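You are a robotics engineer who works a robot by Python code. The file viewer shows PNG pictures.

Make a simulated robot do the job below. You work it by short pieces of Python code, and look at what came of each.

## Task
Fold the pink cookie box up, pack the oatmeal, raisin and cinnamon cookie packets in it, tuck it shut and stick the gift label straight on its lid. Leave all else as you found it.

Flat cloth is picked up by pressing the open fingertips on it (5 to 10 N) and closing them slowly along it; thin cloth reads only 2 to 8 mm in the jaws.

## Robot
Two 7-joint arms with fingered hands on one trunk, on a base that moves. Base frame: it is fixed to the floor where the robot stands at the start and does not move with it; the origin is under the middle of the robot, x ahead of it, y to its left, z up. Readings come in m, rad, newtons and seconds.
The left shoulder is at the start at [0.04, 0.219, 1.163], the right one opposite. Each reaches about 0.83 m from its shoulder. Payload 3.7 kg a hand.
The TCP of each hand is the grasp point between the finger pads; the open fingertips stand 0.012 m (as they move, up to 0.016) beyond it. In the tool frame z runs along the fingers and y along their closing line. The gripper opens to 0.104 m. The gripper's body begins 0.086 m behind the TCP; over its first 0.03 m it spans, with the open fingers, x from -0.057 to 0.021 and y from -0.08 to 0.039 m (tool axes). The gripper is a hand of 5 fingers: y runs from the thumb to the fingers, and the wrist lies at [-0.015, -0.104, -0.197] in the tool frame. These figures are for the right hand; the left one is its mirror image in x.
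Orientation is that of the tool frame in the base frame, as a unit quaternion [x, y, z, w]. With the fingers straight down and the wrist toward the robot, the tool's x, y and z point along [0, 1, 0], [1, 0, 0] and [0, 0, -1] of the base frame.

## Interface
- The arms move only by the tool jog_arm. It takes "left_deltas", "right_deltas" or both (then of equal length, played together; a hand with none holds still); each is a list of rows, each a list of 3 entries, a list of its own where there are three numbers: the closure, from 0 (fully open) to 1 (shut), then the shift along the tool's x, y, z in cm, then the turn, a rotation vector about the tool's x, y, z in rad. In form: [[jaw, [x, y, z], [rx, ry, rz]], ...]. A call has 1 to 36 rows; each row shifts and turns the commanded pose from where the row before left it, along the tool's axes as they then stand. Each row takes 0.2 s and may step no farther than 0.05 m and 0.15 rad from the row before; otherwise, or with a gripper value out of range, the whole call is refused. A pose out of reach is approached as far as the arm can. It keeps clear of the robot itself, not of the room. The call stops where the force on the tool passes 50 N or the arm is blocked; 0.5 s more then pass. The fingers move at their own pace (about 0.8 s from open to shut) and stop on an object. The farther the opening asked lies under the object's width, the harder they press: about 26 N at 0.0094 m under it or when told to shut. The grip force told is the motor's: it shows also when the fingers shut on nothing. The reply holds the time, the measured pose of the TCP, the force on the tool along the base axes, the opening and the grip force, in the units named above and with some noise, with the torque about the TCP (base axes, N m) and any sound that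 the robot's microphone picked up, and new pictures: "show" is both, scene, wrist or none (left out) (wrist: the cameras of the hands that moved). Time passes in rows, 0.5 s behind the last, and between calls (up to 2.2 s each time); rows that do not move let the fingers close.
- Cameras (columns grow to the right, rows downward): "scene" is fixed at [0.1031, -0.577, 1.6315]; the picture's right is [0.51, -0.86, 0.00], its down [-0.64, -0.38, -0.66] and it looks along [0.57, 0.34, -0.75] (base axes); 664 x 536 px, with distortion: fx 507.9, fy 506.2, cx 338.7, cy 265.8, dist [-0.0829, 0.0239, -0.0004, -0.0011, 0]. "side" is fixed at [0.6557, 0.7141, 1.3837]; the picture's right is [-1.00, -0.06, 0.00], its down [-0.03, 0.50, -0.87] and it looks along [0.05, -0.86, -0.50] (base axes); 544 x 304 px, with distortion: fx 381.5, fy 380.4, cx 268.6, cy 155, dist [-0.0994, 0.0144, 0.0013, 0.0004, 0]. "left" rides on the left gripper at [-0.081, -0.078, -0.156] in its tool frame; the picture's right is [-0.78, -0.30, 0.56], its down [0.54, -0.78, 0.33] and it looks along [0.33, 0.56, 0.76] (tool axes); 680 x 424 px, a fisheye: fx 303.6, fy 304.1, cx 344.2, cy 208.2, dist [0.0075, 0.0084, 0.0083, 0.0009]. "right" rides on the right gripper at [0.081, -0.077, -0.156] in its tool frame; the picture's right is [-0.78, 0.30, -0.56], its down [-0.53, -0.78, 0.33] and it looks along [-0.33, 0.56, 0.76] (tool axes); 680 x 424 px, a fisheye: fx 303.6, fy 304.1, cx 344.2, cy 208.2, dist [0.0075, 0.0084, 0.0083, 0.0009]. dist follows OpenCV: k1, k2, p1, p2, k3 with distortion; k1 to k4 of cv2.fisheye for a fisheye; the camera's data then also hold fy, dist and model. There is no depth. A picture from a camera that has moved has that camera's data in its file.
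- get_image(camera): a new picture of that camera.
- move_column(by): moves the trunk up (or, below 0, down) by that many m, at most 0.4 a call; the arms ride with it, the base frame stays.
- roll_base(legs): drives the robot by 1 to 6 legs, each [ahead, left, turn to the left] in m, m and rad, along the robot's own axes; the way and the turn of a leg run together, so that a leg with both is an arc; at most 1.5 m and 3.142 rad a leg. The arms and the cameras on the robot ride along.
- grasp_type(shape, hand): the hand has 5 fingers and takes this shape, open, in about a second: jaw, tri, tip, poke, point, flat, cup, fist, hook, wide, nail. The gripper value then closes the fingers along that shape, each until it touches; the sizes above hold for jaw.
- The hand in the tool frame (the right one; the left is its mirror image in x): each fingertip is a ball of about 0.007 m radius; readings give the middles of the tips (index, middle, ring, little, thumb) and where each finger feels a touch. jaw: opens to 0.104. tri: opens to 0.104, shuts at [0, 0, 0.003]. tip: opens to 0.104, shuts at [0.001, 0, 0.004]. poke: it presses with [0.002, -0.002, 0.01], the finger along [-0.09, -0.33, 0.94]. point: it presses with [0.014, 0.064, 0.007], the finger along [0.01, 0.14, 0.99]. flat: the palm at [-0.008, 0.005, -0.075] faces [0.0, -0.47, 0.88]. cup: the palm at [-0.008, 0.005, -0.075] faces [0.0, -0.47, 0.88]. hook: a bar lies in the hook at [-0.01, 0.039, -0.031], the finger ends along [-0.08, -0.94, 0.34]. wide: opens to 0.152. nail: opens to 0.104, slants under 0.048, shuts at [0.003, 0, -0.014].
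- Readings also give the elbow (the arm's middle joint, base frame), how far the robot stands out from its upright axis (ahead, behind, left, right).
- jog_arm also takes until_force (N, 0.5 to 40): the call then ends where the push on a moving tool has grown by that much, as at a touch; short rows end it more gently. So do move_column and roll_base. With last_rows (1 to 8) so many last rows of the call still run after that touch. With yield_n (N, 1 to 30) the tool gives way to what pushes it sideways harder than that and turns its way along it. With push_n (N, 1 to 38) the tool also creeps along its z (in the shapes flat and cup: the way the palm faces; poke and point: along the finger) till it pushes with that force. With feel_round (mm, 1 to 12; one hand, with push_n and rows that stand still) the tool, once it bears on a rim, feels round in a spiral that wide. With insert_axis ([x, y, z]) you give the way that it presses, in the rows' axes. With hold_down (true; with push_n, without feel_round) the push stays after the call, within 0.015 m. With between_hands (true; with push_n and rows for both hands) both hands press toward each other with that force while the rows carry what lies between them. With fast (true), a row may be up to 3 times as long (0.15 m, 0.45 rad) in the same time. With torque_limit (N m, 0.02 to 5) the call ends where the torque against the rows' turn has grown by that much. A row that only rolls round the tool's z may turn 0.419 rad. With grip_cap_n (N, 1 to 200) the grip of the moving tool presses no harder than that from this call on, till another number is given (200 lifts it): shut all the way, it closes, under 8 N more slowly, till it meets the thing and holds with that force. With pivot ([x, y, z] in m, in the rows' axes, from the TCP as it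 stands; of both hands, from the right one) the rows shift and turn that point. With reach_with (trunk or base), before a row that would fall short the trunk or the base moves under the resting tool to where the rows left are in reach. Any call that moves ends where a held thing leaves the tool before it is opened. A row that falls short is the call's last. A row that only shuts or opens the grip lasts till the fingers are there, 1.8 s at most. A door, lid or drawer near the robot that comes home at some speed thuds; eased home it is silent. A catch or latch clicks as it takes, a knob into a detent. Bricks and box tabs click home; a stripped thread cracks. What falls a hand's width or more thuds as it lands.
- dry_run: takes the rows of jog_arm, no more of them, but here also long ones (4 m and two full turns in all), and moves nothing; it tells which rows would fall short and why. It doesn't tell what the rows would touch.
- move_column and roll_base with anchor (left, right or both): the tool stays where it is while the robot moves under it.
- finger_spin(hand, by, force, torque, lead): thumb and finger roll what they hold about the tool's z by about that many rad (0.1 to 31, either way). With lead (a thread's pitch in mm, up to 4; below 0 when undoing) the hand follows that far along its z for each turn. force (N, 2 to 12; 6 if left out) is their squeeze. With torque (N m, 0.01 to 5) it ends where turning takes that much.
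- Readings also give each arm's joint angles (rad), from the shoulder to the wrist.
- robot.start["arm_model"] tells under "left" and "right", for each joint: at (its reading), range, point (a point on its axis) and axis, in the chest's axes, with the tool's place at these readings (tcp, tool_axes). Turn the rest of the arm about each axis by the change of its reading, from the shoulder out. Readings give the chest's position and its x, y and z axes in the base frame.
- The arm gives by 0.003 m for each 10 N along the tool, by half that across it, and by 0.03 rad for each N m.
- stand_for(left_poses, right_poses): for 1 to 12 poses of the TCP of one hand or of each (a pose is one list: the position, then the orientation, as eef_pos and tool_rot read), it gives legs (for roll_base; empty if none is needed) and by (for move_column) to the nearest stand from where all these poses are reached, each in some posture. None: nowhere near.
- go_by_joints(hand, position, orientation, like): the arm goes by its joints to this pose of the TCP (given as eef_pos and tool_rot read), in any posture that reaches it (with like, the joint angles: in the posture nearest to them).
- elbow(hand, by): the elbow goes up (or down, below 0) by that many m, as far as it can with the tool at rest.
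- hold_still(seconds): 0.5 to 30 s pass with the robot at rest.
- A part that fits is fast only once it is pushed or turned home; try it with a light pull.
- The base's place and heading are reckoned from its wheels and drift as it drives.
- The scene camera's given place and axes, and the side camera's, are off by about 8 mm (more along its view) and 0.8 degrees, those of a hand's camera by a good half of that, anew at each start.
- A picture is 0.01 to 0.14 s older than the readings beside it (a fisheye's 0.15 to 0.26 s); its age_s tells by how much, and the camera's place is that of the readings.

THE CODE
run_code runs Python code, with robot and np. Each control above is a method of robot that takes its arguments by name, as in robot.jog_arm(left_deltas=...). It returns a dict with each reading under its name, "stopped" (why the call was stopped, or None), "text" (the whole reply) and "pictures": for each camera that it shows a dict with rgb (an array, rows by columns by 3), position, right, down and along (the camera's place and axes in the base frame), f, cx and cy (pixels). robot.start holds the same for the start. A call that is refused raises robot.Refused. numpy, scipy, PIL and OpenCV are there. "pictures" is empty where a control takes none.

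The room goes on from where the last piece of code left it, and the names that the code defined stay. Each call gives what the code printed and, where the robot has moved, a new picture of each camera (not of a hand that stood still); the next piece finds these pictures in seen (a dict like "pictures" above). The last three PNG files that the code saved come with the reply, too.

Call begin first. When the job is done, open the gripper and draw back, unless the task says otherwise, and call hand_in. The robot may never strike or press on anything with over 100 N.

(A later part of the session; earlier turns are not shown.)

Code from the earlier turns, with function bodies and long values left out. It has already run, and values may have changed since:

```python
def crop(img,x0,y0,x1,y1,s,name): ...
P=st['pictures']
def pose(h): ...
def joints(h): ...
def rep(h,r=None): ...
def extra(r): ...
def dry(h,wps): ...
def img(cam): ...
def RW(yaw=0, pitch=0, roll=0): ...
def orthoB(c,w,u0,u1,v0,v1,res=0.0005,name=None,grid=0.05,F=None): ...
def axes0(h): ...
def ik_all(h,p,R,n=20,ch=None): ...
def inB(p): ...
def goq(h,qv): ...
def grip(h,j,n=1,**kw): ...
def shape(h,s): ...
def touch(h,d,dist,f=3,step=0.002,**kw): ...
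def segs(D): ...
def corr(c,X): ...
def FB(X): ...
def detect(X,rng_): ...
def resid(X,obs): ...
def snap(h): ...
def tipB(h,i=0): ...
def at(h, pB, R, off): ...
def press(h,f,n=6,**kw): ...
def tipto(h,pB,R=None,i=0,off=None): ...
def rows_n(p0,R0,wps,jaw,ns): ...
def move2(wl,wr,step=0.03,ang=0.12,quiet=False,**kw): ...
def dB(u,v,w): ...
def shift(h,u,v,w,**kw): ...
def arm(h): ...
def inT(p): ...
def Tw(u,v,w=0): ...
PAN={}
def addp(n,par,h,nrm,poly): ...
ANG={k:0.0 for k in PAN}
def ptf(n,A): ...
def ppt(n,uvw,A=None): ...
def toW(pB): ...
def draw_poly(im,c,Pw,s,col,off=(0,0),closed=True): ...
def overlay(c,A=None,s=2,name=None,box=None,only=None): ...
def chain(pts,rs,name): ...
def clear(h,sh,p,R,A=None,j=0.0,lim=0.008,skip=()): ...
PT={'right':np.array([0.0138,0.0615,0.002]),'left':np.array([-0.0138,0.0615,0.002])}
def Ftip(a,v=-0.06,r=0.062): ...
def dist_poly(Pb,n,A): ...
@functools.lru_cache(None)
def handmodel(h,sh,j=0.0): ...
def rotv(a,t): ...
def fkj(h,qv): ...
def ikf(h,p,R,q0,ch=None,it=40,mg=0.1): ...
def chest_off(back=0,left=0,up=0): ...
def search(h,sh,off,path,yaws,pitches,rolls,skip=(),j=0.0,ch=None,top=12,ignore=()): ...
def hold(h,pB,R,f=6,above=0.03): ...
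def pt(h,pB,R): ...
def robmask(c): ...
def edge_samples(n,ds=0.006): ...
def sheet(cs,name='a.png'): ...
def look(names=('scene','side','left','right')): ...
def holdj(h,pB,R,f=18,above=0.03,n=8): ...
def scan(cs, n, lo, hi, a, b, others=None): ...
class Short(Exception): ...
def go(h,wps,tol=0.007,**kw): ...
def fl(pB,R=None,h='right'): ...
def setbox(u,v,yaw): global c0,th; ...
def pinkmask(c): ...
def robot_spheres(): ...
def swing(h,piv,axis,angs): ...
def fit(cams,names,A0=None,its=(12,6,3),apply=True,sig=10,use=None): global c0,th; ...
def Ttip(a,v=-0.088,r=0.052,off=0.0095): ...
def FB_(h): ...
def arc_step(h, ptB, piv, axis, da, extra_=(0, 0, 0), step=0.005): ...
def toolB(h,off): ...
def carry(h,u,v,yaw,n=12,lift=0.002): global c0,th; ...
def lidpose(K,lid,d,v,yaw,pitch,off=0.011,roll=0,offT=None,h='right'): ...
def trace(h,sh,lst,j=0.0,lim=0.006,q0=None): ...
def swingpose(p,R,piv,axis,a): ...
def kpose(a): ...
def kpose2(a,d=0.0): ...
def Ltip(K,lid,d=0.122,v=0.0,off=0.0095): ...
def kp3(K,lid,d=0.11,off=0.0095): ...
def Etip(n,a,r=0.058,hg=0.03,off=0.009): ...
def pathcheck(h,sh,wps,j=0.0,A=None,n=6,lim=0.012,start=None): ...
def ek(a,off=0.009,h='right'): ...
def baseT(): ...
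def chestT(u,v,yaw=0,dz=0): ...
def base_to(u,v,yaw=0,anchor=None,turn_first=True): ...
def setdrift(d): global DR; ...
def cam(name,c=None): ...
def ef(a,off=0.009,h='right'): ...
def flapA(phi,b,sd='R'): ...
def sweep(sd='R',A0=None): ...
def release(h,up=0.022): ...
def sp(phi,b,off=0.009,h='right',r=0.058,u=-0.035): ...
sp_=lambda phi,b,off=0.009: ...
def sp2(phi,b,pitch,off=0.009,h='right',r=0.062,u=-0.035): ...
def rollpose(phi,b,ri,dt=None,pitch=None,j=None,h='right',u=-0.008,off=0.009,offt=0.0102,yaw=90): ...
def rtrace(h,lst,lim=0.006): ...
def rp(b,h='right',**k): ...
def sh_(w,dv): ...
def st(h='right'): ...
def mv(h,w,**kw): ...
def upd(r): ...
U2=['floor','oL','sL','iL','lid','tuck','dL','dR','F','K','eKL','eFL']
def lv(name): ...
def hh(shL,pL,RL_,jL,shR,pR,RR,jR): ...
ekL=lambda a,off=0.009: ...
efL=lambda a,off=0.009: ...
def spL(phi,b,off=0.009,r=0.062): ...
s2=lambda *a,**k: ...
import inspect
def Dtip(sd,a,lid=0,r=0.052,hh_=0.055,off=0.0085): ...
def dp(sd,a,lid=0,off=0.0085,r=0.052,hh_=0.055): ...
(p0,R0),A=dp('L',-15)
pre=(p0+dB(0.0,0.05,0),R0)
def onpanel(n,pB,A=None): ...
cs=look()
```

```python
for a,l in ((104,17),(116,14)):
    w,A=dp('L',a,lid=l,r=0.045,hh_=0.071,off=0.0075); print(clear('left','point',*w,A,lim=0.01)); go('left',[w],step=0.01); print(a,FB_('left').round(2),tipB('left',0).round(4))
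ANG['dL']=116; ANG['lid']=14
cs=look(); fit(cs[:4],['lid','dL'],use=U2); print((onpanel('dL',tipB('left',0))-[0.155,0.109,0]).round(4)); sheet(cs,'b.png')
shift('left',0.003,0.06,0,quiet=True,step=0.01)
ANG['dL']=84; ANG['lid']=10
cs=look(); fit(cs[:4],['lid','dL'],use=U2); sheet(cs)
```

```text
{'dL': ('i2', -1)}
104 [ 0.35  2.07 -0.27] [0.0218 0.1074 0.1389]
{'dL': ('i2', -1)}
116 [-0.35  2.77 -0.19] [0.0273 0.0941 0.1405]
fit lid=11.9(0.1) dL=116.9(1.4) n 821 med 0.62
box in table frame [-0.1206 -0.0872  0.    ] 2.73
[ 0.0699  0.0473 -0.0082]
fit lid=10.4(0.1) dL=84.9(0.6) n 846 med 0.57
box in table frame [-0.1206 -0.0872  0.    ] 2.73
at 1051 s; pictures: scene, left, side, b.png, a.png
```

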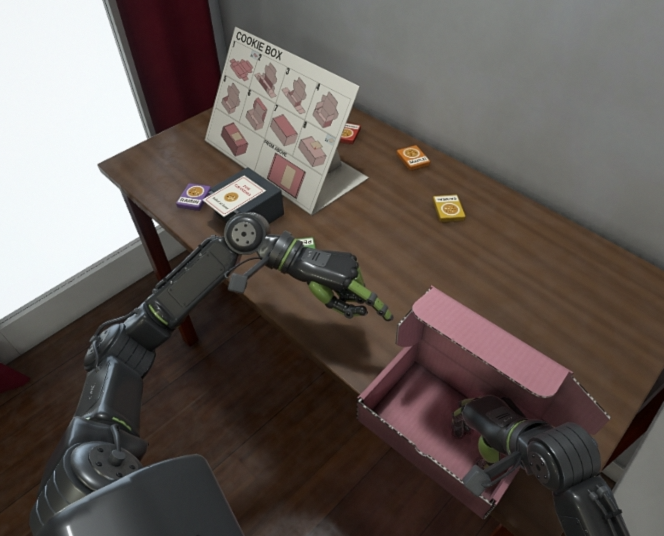

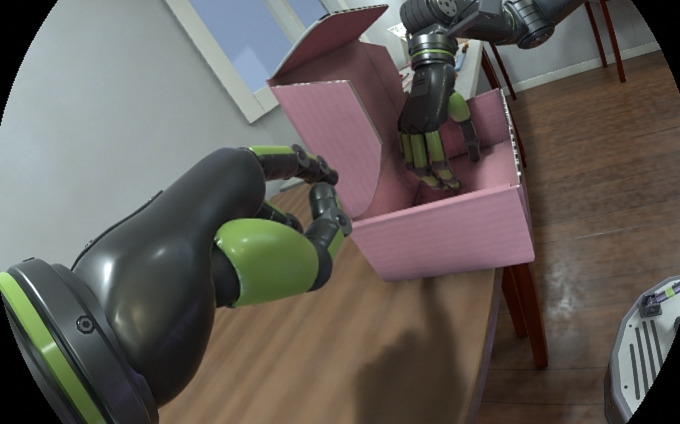

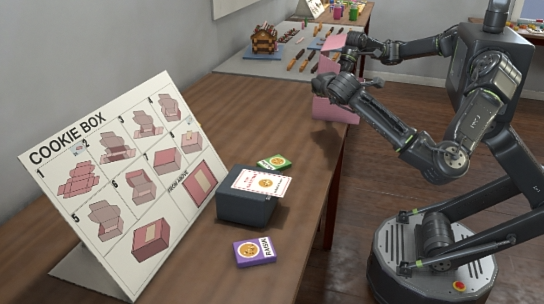

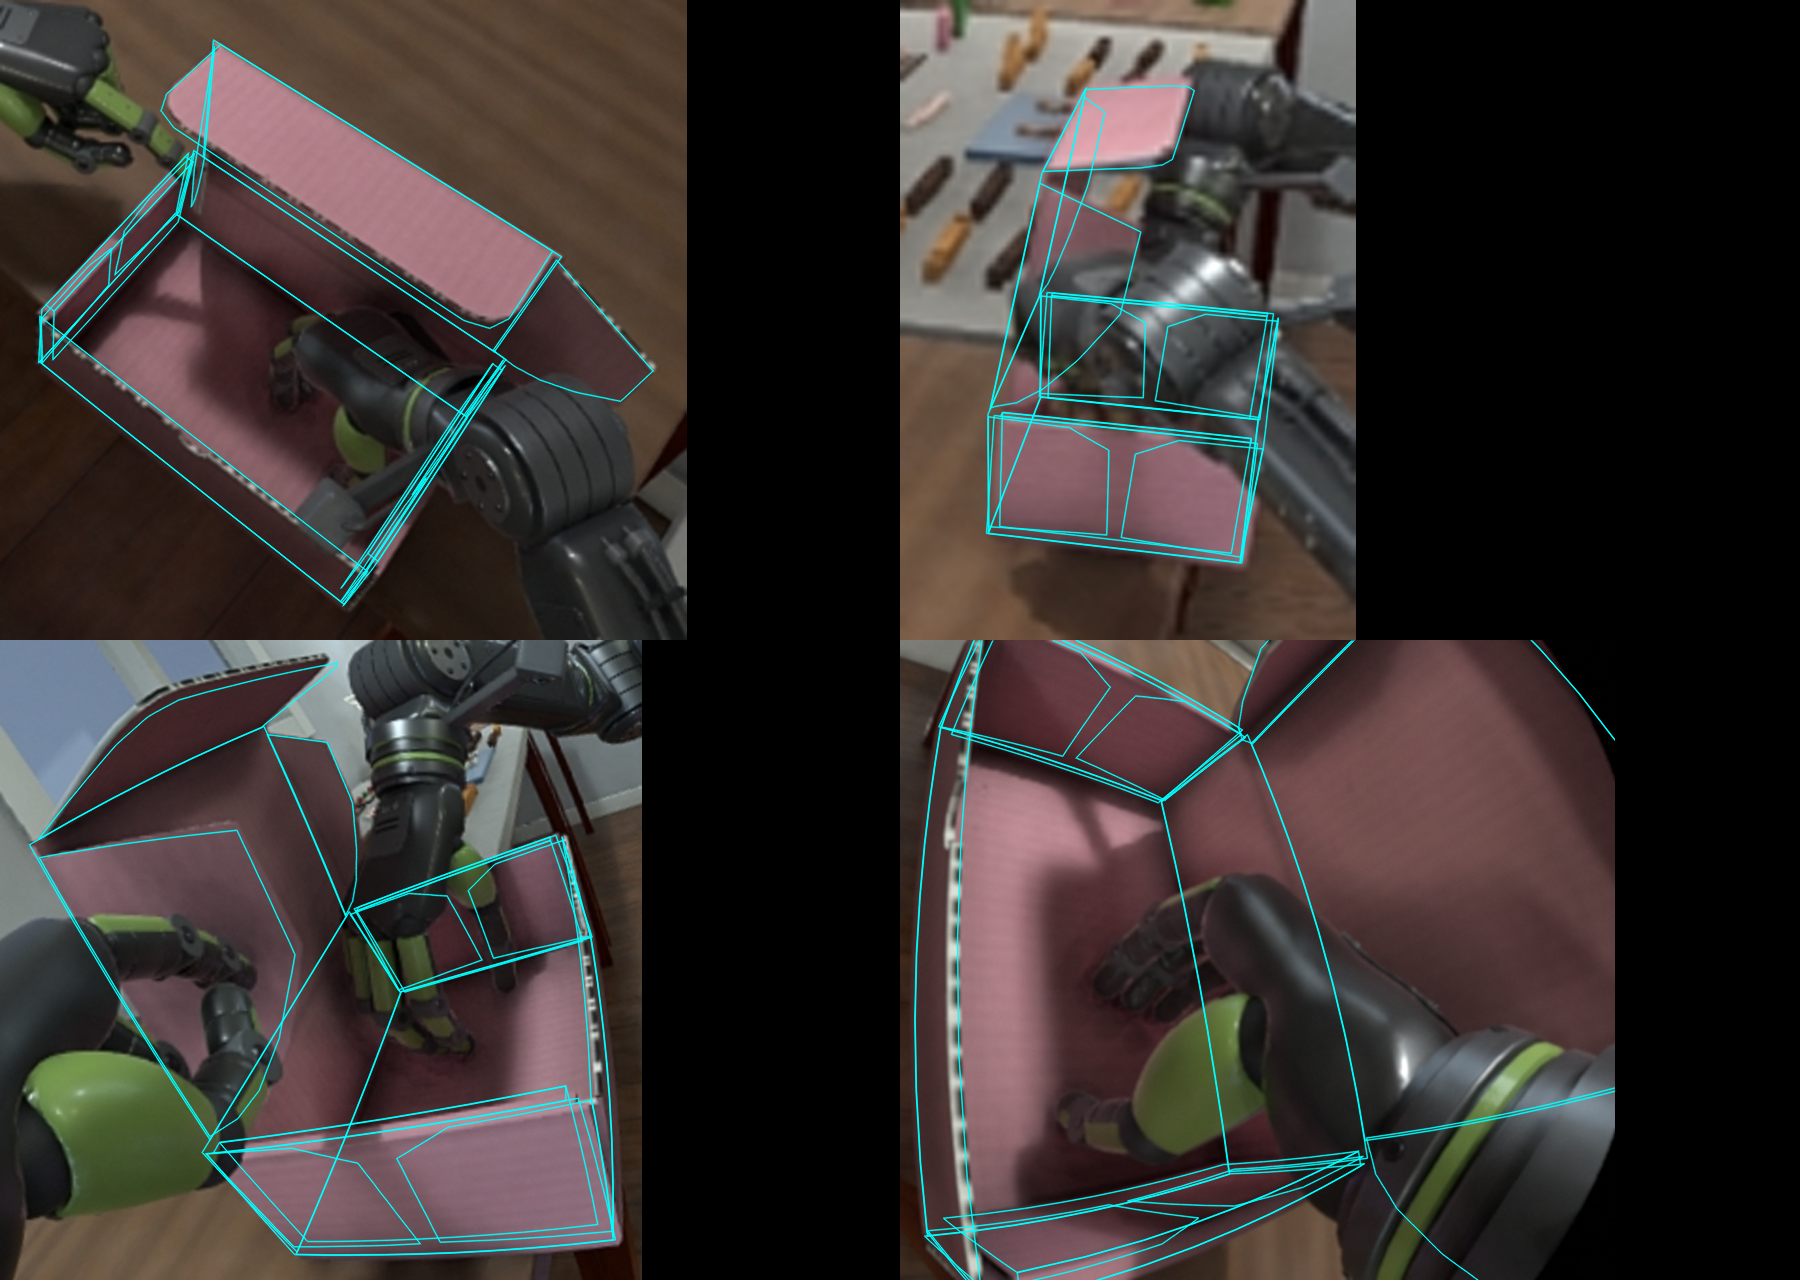

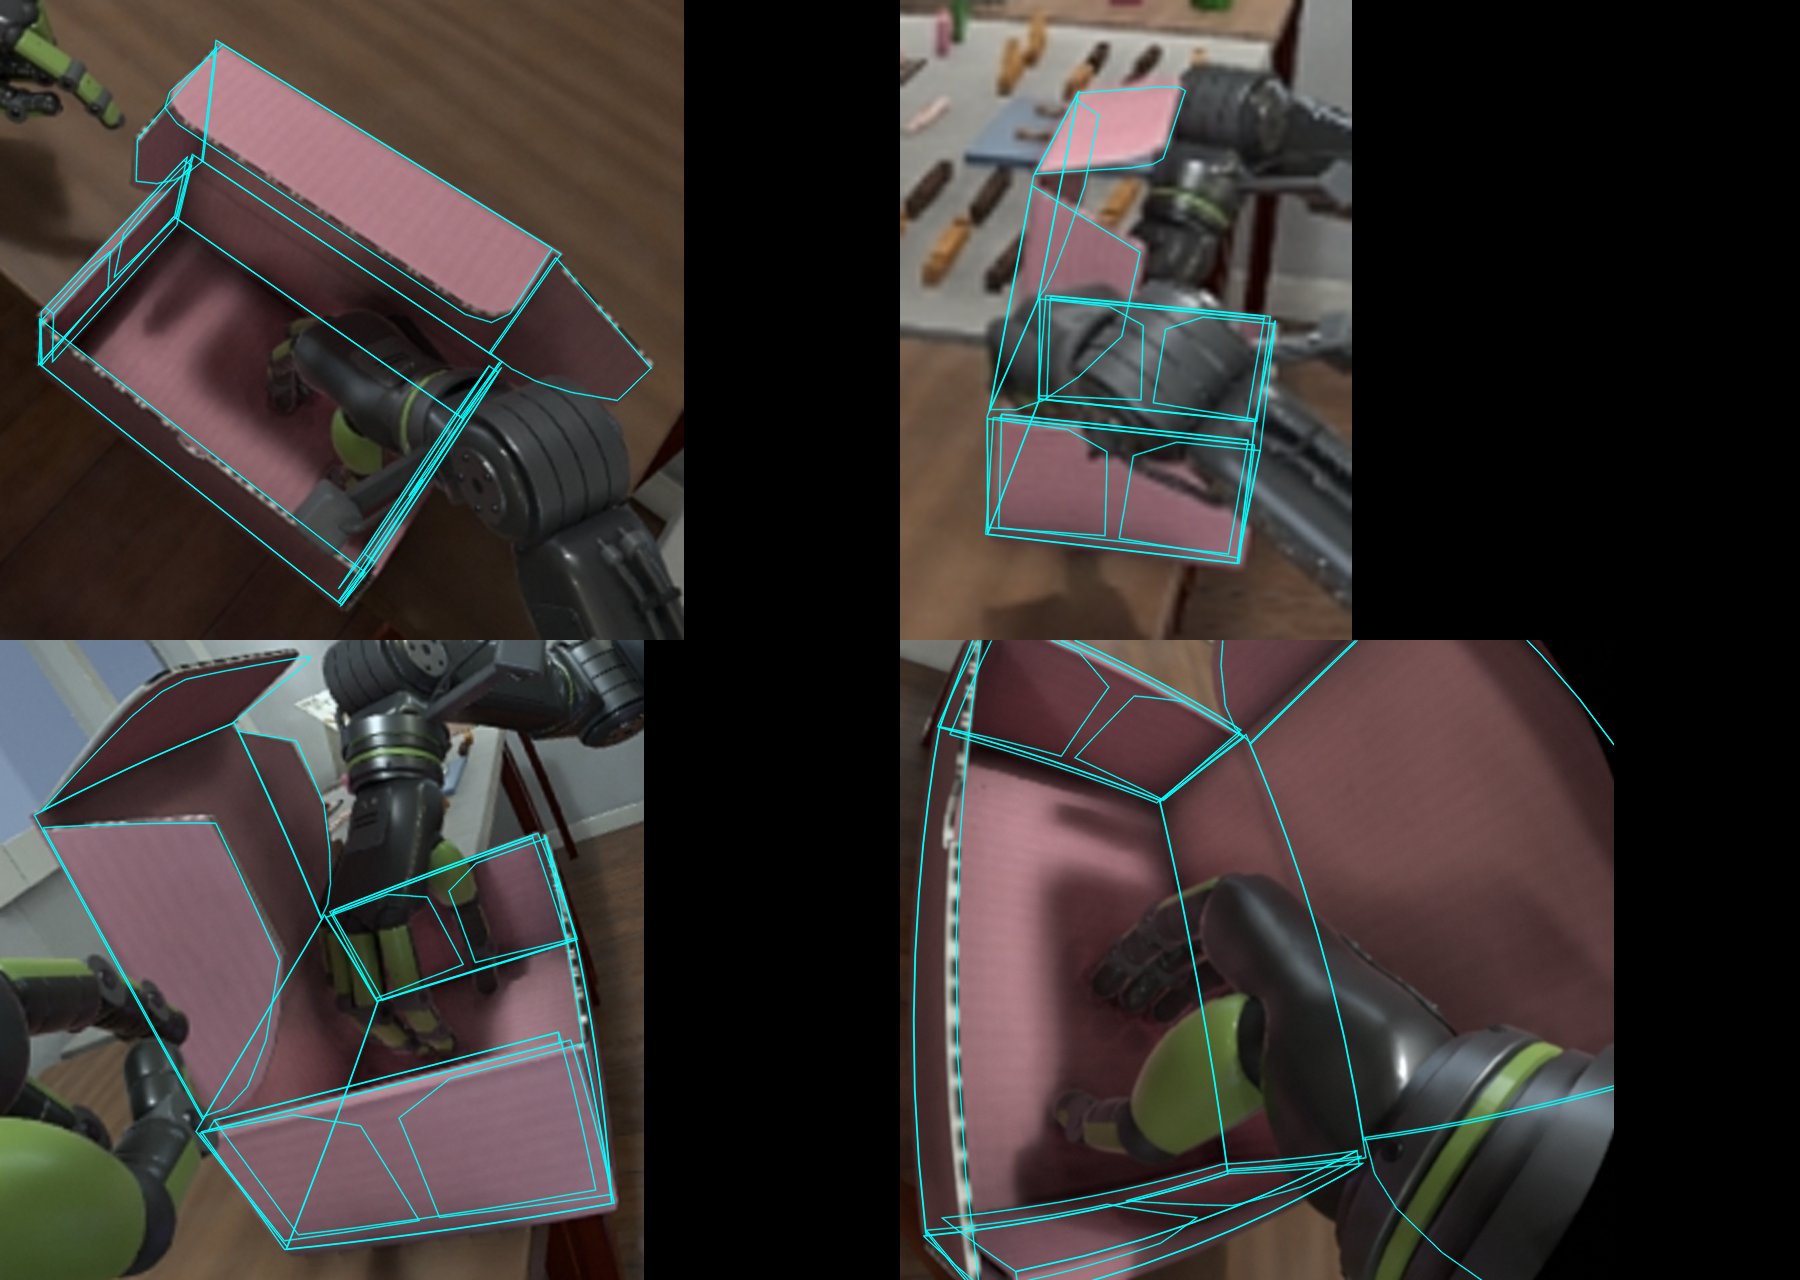

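```python
ANG['tuck']=70
pr,Rr=pose('right')
wr=[(pr+dB(-0.005,0,0.04),None),(pr+dB(-0.035,-0.01,0.11),None),(pr+dB(-0.045,-0.12,0.125),None)]
pathcheck('right','jaw',wr,j=0.55,lim=0.02)
(p0,R0),A=dp('R',0)
pa=at('right',(0.0,-0.235,0.15),R0,PT['right'])
pathcheck('right','jaw',[(pa,R0)],j=0.55,lim=0.02,start=(wr[-1][0],Rr))
for y in (-15,-25,-35):
  for pb in ((0.0,0.02),(-0.01,0.0),(0.005,0.0)):
    R=RW(y,0,-1); p=at('left',(*pb,0),R,(0,0,0.01)); q,e=ikf('left',p,R,joints('left'))
    print(y,pb,clear('left','jaw',p,R,j=0.55,lim=0.025,skip=('m2','i2','t2','r2','l2')),round(e,4),q.round(2))
```

```text
seg 0 {'floor': ('m2', 5), 'sR': ('t0', 18), 'iR': ('t0', 17), 'table': ('m2', 7), 'tuck': ('wrist0', 8)} ik 0.0001 [ 1.16  0.55 -0.98  1.84  1.3  -1.34  0.03]
 seg 1 {'tuck': ('palm0', 4), 'iR': ('t1', 20)} ik 0.0003 [ 1.28  0.57 -0.9   1.93  1.42 -1.47  0.14]
 seg 2 {'tuck': ('palm0', 9)} ik 0.0 [ 1.21  0.86 -0.75  1.97  1.63 -1.51 -0.07]
 seg 0 {} ik 0.0001 [ 0.95  0.96 -0.53  1.32  2.24 -1.58 -0.84]
-15 (0.0, 0.02) {'floor': ('m1', 14), 'table': ('m2', 1)} 0.0 [ 0.96  0.39 -0.95  2.01  0.6  -1.71  0.9 ]
-15 (-0.01, 0.0) {'floor': ('m1', 14), 'F': ('t0', 22), 'table': ('m2', 1)} 0.0 [ 0.97  0.34 -0.98  2.01  0.57 -1.75  0.93]
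-15 (0.005, 0.0) {'floor': ('m1', 14), 'K': ('r0', 20), 'table': ('m2', 1)} 0.0 [ 0.98  0.33 -0.97  1.95  0.57 -1.71  0.91]
-25 (0.0, 0.02) {'floor': ('m1', 14), 'K': ('r0', 23), 'table': ('m2', 1)} 0.0 [ 0.98  0.45 -0.95  2.    0.71 -1.59  0.74]
-25 (-0.01, 0.0) {'floor': ('m1', 14), 'F': ('t0', 25), 'table': ('m2', 1)} 0.0001 [ 0.98  0.39 -0.97  2.    0.68 -1.63  0.78]
-25 (0.005, 0.0) {'floor': ('m1', 14), 'K': ('r0', 18), 'table': ('m2', 1)} 0.0 [ 0.99  0.39 -0.97  1.95  0.69 -1.6   0.75]
-35 (0.0, 0.02) {'floor': ('m1', 14), 'K': ('l0', 22), 'table': ('m2', 1)} 0.0002 [ 0.99  0.49 -0.95  1.97  0.83 -1.49  0.57]
-35 (-0.01, 0.0) {'floor': ('m1', 14), 'table': ('m2', 1)} 0.0 [ 0.99  0.44 -0.97  1.98  0.8  -1.52  0.62]
-35 (0.005, 0.0) {'floor': ('m1', 14), 'K': ('l0', 17), 'lid': ('l0', 22), 'tuck': ('wrist0', 25), 'table': ('m2', 1)} 0.0003 [ 1.01  0.43 -0.97  1.92  0.81 -1.49  0.58]
at 1051 s; pictures: none, as the robot has not moved
```

```python
release('right',0.02)
pr,Rr=pose('right')
wr=[(pr+dB(-0.025,0,0.02),None),(pr+dB(-0.05,-0.005,0.09),None),(pr+dB(-0.06,-0.12,0.11),None),(pa,R0)]
pathcheck('right','jaw',wr,j=0.55,lim=0.02)
go('right',wr,tol=0.012); shape('right','point')
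shift('left',-0.08,0.03,0.02,quiet=True)
shape('left','jaw'); grip('left',0.55)
RH=RW(-30,0,-1)
wl=[(at('left',(-0.09,0.10,0.12),RH,(0,0,0.01)),RH),(at('left',(-0.04,0.015,0.10),RH,(0,0,0.01)),RH),(at('left',(-0.01,0.01,0.045),RH,(0,0,0.01)),RH)]
pathcheck('left','jaw',wl,j=0.55,lim=0.02)
cs=look(); fit(cs[:2],['u','v','yaw','lid','dL','dR'],use=U2); sheet(cs)
```

```text
released right [-0.24 -0.26 -0.03] [ 0.002  -0.0467  0.0177]
 seg 0 {'floor': ('m2', 11), 'tuck': ('wrist0', 18), 'sR': ('t0', 16), 'iR': ('t0', 15), 'table': ('m2', 12)} ik 0.0001 [ 1.13  0.58 -0.98  1.92  1.28 -1.34  0.08]
 seg 1 {'sR': ('t1', 17), 'iR': ('t1', 17), 'F': ('t2', 20), 'tuck': ('palm0', 19)} ik 0.0003 [ 1.26  0.58 -0.91  2.    1.4  -1.47  0.19]
 seg 2 {} ik 0.0 [ 1.19  0.9  -0.73  2.03  1.64 -1.5  -0.04]
 seg 3 {} ik 0.0001 [ 0.93  0.95 -0.49  1.33  2.22 -1.59 -0.82]
 seg 0 {} ik 0.0002 [ 1.24  0.75 -0.77  2.34  1.25 -1.74  0.85]
 seg 1 {} ik 0.0 [ 1.28  0.47 -0.96  2.1   1.03 -1.71  0.86]
 seg 2 {} ik 0.0002 [ 1.18  0.48 -1.04  2.02  0.9  -1.57  0.79]
fit u=-1.4(0.2) v=-0.3(0.2) yaw=0.4(0.1) lid=9.9(0.1) dL=85.8(0.6) dR=13.5(1.0) n 564 med 0.5
box in table frame [-0.122  -0.0876  0.    ] 3.16
at 1063 s; pictures: scene, right, left, side, a.png
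```

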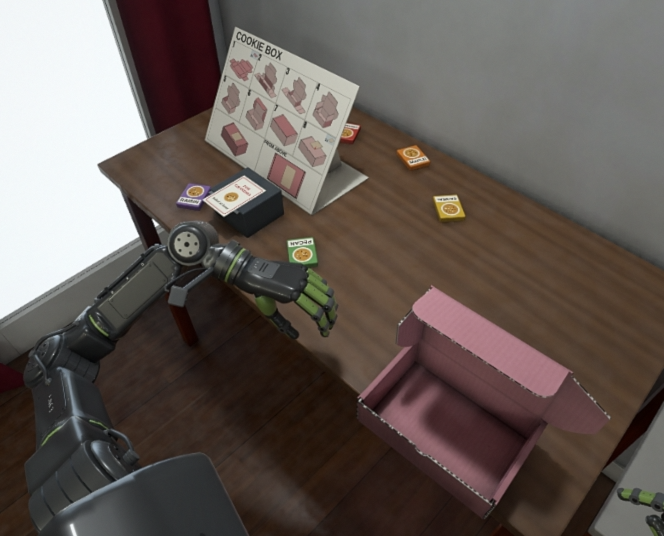

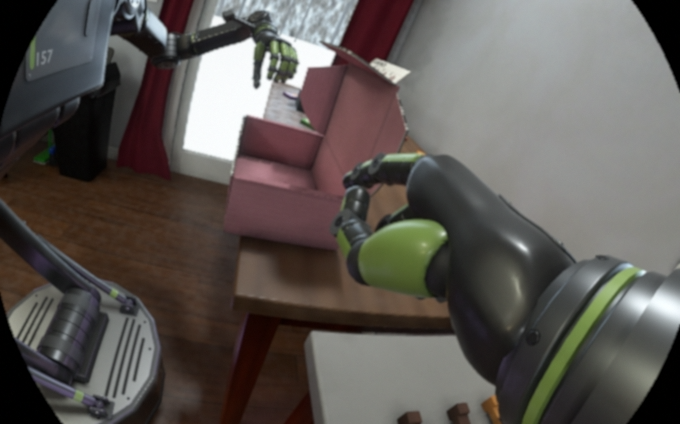

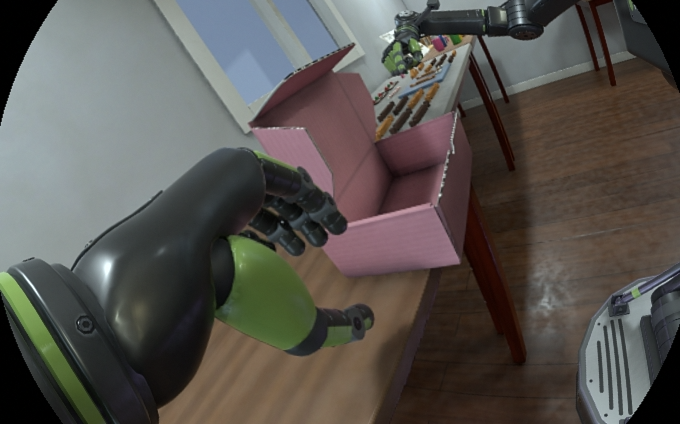

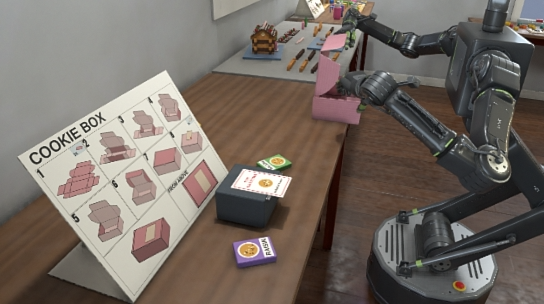

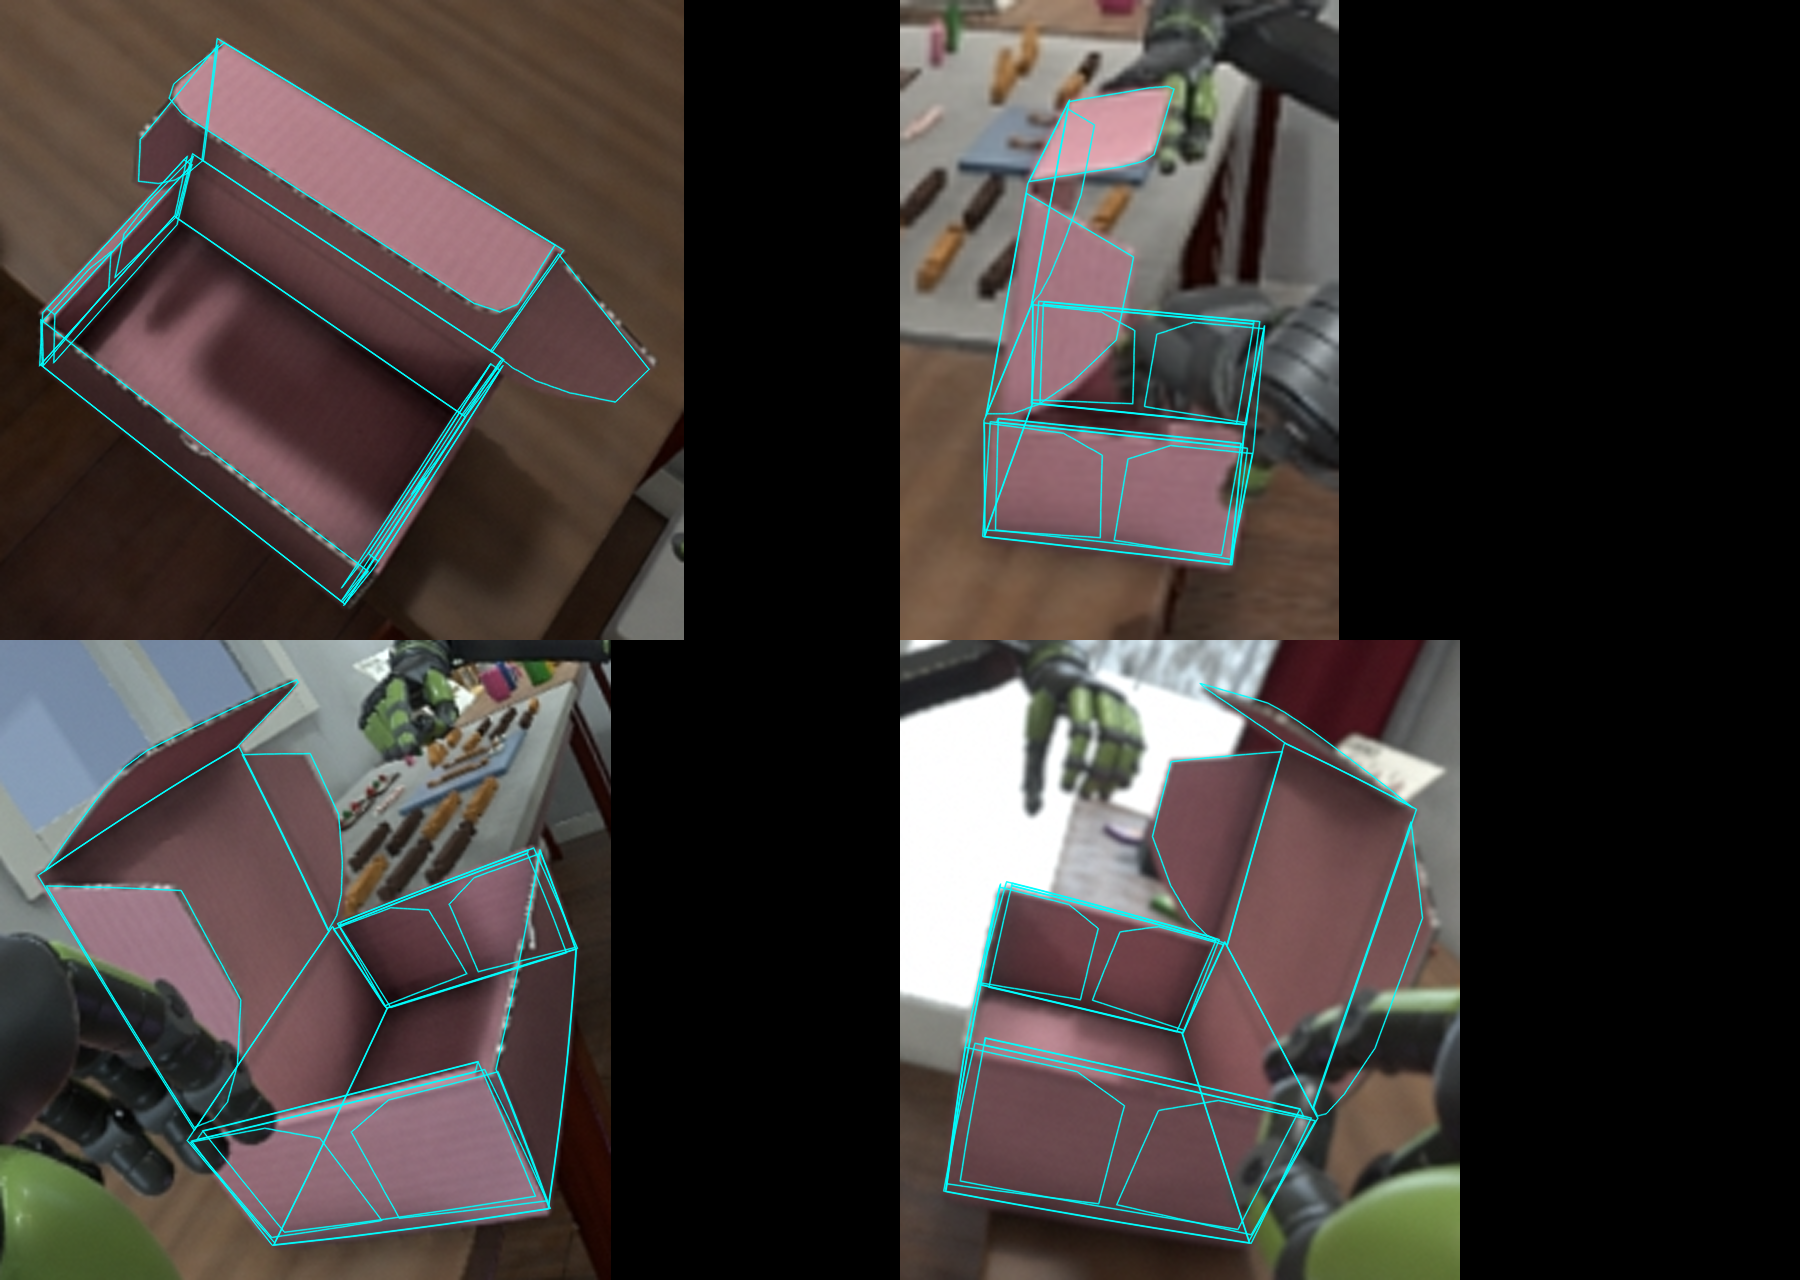

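```python
wl[-1]=(at('left',(0.0,0.01,0.045),RH,(0,0,0.01)),RH)
go('left',wl,tol=0.012)
holdj('left',(0.002,0.01),RH,20)
(p0,R0),A=dp('R',-12,lid=10,hh_=0.058)
pre=(p0+dB(0.0,-0.05,0),R0)
pathcheck('right','point',[pre,(p0,R0)],lim=0.015)
go('right',[pre,(p0,R0)]); print(tipB('right',0))
for a,l in ((10,11),(20,16),(30,20),(40,22),(52,22)):
    w,A=dp('R',a,lid=l,hh_=0.058); go('right',[w],step=0.01); print(a,FB_('right').round(2),tipB('right',0).round(4))
ANG['dR']=50;ANG['lid']=22
cs=look(); fit(cs,['lid','dR','dL'],use=U2); sheet(cs); print((onpanel('dR',tipB('right',0))-[0.155,-0.109,0]).round(4))
```

```text
!! stopped in row 16 (left hand): the force on the tool changed by as much as was asked; the commanded pose now lies on the row's line, as far along as the tool got
hold left [0.0042 0.014  0.0099] [-1.5, 1.4, 19.2] [None, [0.0109, 0.0286, 0.0114], None, None, [-0.0045, -0.0362, 0.0122]]
[[-0.0062, 0.0297, 0.0039], [0.0107, 0.0297, 0.0042], [0.0278, 0.0313, -0.0005], [0.043, 0.033, -0.011], [-0.0007, -0.0315, 0.0028]]
 seg 0 {} ik 0.0002 [ 1.22  0.63 -0.61  0.78  2.02 -1.7  -1.  ]
 seg 1 {} ik 0.0003 [ 1.17  0.6  -0.62  0.94  2.01 -1.59 -0.9 ]
[ 0.0944 -0.1576  0.1399]
10 [-0.    0.06 -0.26] [ 0.0768 -0.1596  0.138 ]
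20 [1.14 0.11 0.22] [ 0.0612 -0.1621  0.1335]
30 [ 1.74 -1.15  0.48] [ 0.0459 -0.16    0.1312]
40 [ 2.87 -2.5   1.29] [ 0.0408 -0.1538  0.1272]
  !! heard: click, click
  SOUND heard: click, click
52 [ 4.07 -3.18  2.06] [ 0.0307 -0.1504  0.1243]
fit lid=23.7(0.1) dR=50.6(0.8) dL=85.5(3.0) n 625 med 0.46
box in table frame [-0.122  -0.0876  0.    ] 3.16
[ 0.0613 -0.0506 -0.0098]
at 1084 s; pictures: scene, right, left, side, a.png
```

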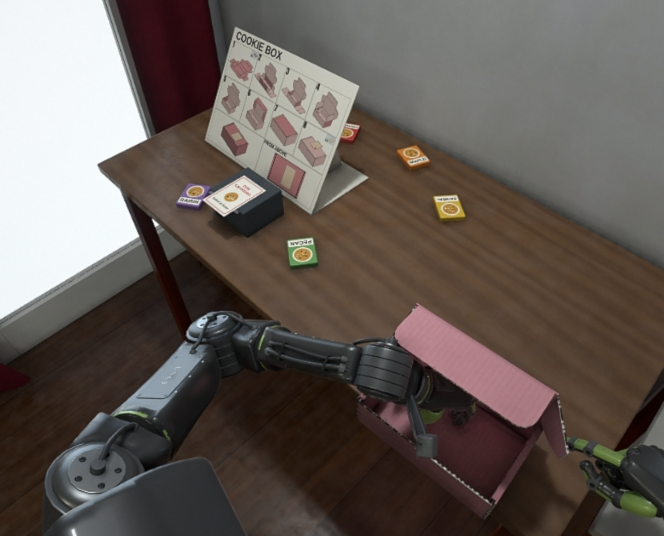

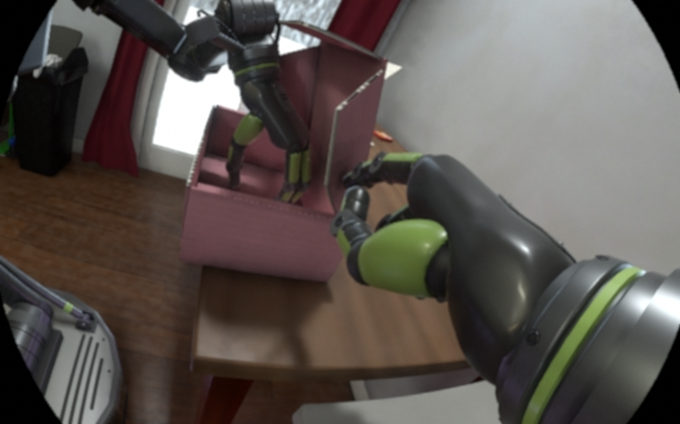

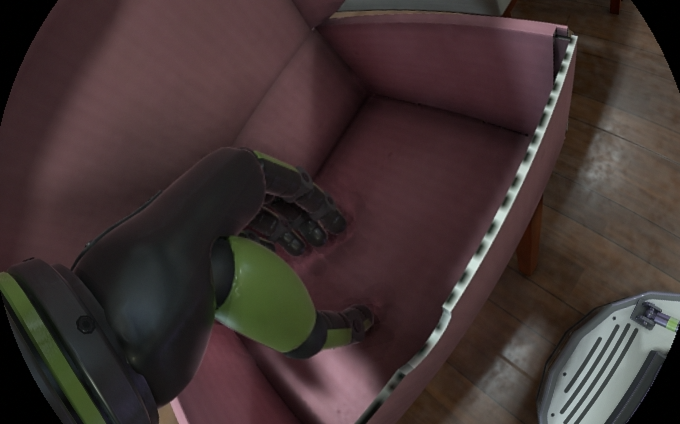

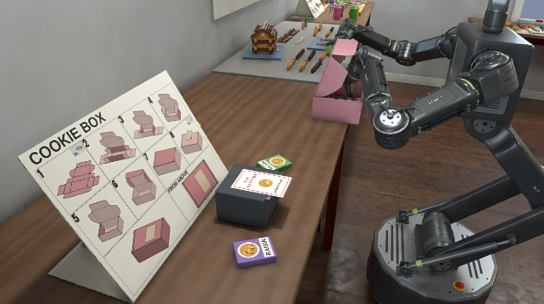

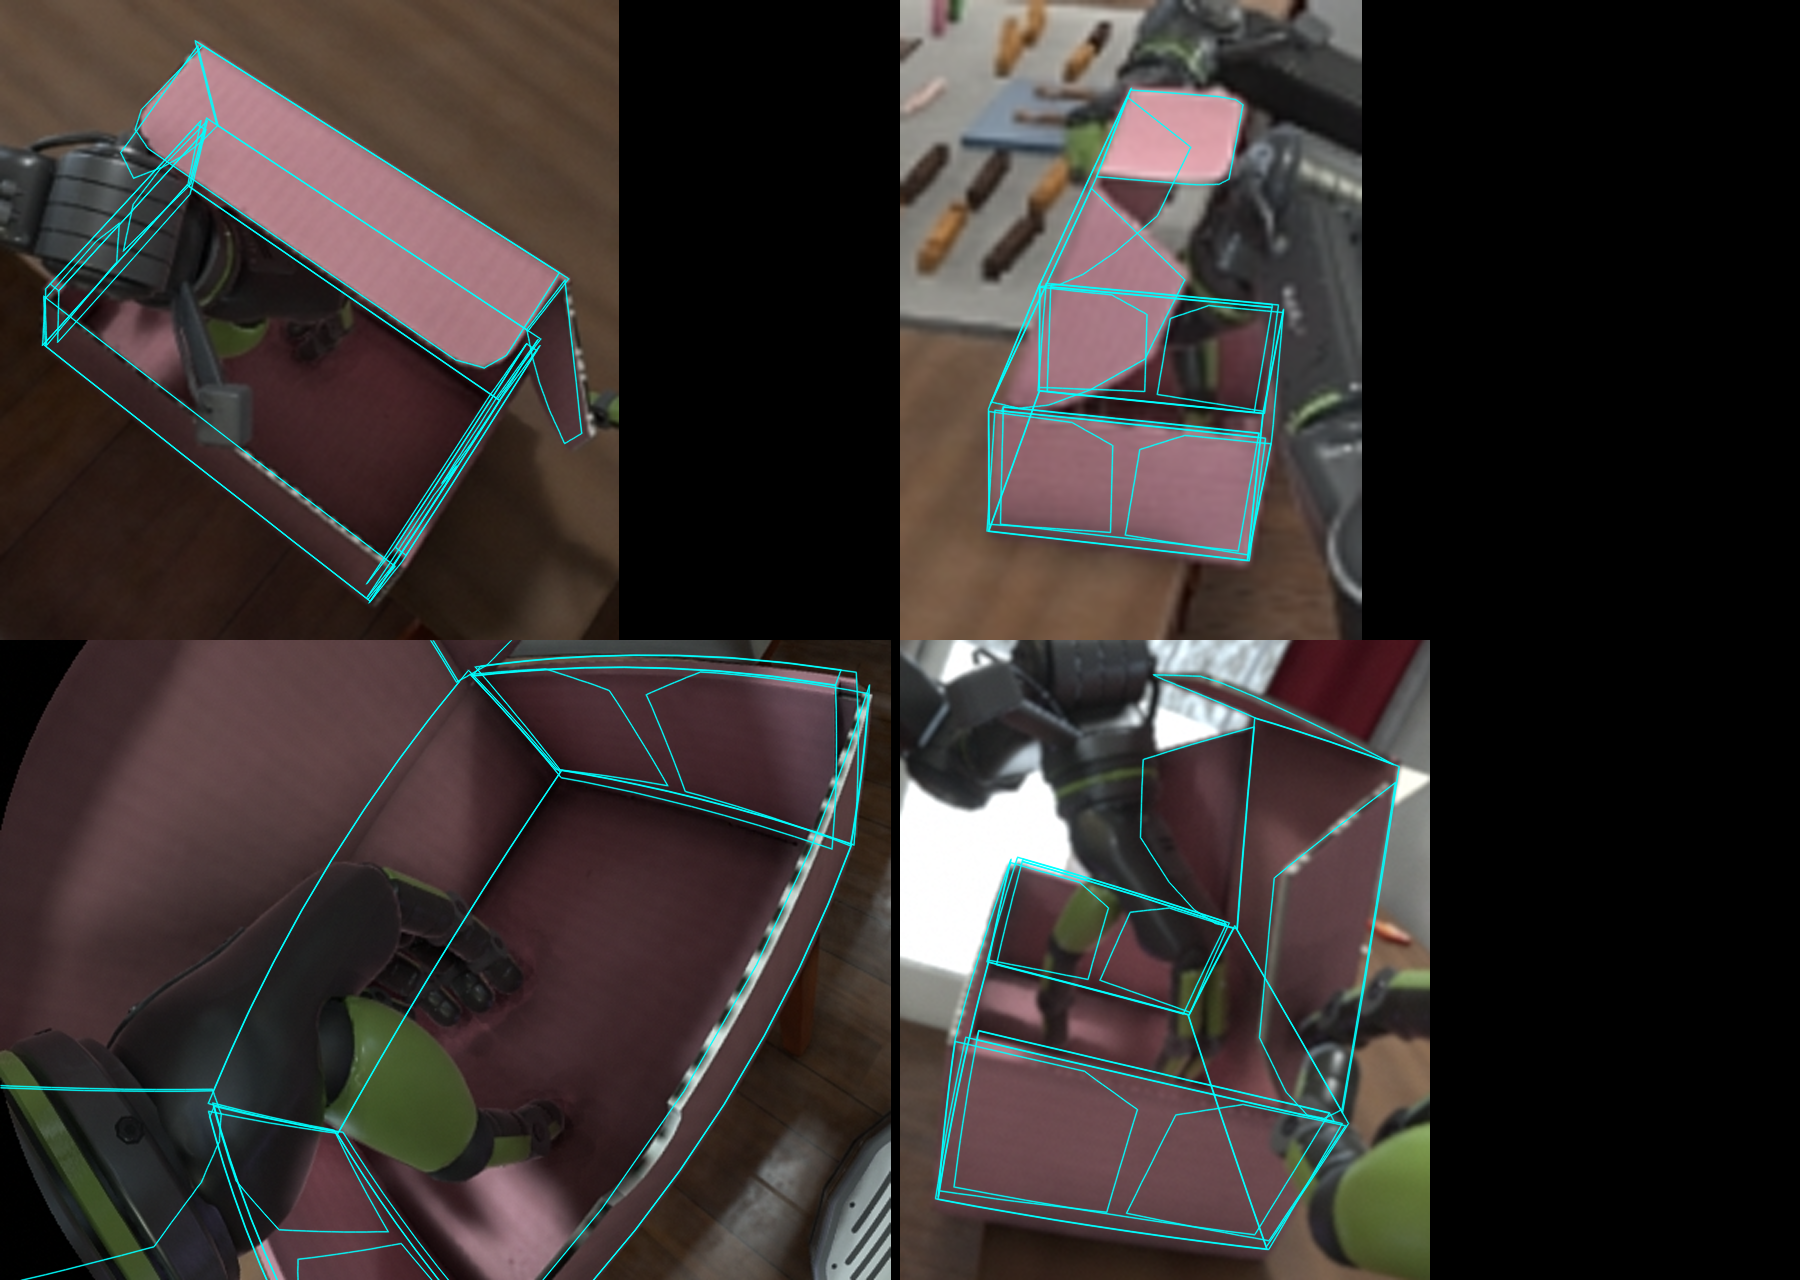

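```python
img=cs[2]['rgb'].astype(float); img=np.clip((img/255)**0.55*300,0,255).astype(np.uint8)
crop(img,340,0,600,180,6,'b.png')
print(P.keys() if hasattr(P,'keys') else type(P))
for k in ('floor','oR','sR','iR','eFR','F'): print(k,PAN[k])
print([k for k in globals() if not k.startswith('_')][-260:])
```

```text
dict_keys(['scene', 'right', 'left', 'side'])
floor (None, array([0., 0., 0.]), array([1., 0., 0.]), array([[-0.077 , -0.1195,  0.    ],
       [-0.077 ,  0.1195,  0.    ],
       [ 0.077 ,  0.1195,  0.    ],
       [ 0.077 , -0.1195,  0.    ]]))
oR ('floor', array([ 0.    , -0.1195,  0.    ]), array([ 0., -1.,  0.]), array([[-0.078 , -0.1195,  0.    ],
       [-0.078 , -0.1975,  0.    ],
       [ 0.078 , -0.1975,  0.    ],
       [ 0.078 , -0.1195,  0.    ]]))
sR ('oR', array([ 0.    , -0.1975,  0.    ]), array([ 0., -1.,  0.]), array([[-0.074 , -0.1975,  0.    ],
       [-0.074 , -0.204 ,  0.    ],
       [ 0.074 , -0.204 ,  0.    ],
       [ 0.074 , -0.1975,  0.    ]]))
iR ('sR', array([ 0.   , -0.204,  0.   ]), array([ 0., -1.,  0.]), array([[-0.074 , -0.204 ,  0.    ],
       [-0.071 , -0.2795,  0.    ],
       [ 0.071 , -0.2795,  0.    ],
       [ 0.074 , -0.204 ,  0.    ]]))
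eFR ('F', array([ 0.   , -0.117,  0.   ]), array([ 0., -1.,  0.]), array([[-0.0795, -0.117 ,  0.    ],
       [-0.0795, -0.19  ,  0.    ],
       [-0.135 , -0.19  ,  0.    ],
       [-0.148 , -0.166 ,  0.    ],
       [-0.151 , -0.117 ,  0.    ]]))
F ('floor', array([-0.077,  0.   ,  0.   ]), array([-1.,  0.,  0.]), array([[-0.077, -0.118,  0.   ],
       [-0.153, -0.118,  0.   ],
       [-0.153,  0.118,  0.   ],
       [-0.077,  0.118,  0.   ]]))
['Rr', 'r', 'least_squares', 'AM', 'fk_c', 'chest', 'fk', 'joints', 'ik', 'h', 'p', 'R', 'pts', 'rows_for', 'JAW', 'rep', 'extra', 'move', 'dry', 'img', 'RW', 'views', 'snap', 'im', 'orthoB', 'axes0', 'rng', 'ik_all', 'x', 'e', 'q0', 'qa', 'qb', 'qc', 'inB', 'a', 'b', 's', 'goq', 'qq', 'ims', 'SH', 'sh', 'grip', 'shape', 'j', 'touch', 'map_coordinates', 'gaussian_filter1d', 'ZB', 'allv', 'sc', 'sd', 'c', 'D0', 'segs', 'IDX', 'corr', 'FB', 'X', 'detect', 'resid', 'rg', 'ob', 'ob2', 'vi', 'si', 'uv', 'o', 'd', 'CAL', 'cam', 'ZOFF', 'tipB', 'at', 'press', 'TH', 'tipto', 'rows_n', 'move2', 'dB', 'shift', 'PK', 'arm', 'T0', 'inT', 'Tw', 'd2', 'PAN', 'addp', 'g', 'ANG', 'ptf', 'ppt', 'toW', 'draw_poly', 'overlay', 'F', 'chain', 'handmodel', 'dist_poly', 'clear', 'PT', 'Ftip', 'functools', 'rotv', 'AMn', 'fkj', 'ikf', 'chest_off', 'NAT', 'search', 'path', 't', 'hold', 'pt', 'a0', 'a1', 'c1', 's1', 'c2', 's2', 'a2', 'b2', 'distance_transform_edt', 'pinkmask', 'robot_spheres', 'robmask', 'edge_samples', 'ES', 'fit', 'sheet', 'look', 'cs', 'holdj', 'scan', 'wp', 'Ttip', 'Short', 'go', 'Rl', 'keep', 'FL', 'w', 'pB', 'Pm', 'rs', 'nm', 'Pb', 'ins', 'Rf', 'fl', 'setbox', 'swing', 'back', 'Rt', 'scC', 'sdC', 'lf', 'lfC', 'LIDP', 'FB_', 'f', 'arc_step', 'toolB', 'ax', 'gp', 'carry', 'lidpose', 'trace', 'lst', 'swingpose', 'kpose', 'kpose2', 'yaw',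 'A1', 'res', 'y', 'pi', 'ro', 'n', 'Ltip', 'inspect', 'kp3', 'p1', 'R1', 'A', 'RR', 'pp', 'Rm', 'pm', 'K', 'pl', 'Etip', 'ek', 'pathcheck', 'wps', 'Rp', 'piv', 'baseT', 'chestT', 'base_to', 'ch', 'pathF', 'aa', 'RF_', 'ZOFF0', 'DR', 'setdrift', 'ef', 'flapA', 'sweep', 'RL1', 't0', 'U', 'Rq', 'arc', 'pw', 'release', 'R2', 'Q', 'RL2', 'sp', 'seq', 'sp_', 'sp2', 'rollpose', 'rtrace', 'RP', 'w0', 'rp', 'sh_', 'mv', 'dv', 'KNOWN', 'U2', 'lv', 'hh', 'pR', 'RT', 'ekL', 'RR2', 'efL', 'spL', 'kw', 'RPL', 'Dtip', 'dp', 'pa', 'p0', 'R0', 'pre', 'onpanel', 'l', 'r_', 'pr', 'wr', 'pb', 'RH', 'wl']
at 1084 s; pictures: b.png
```

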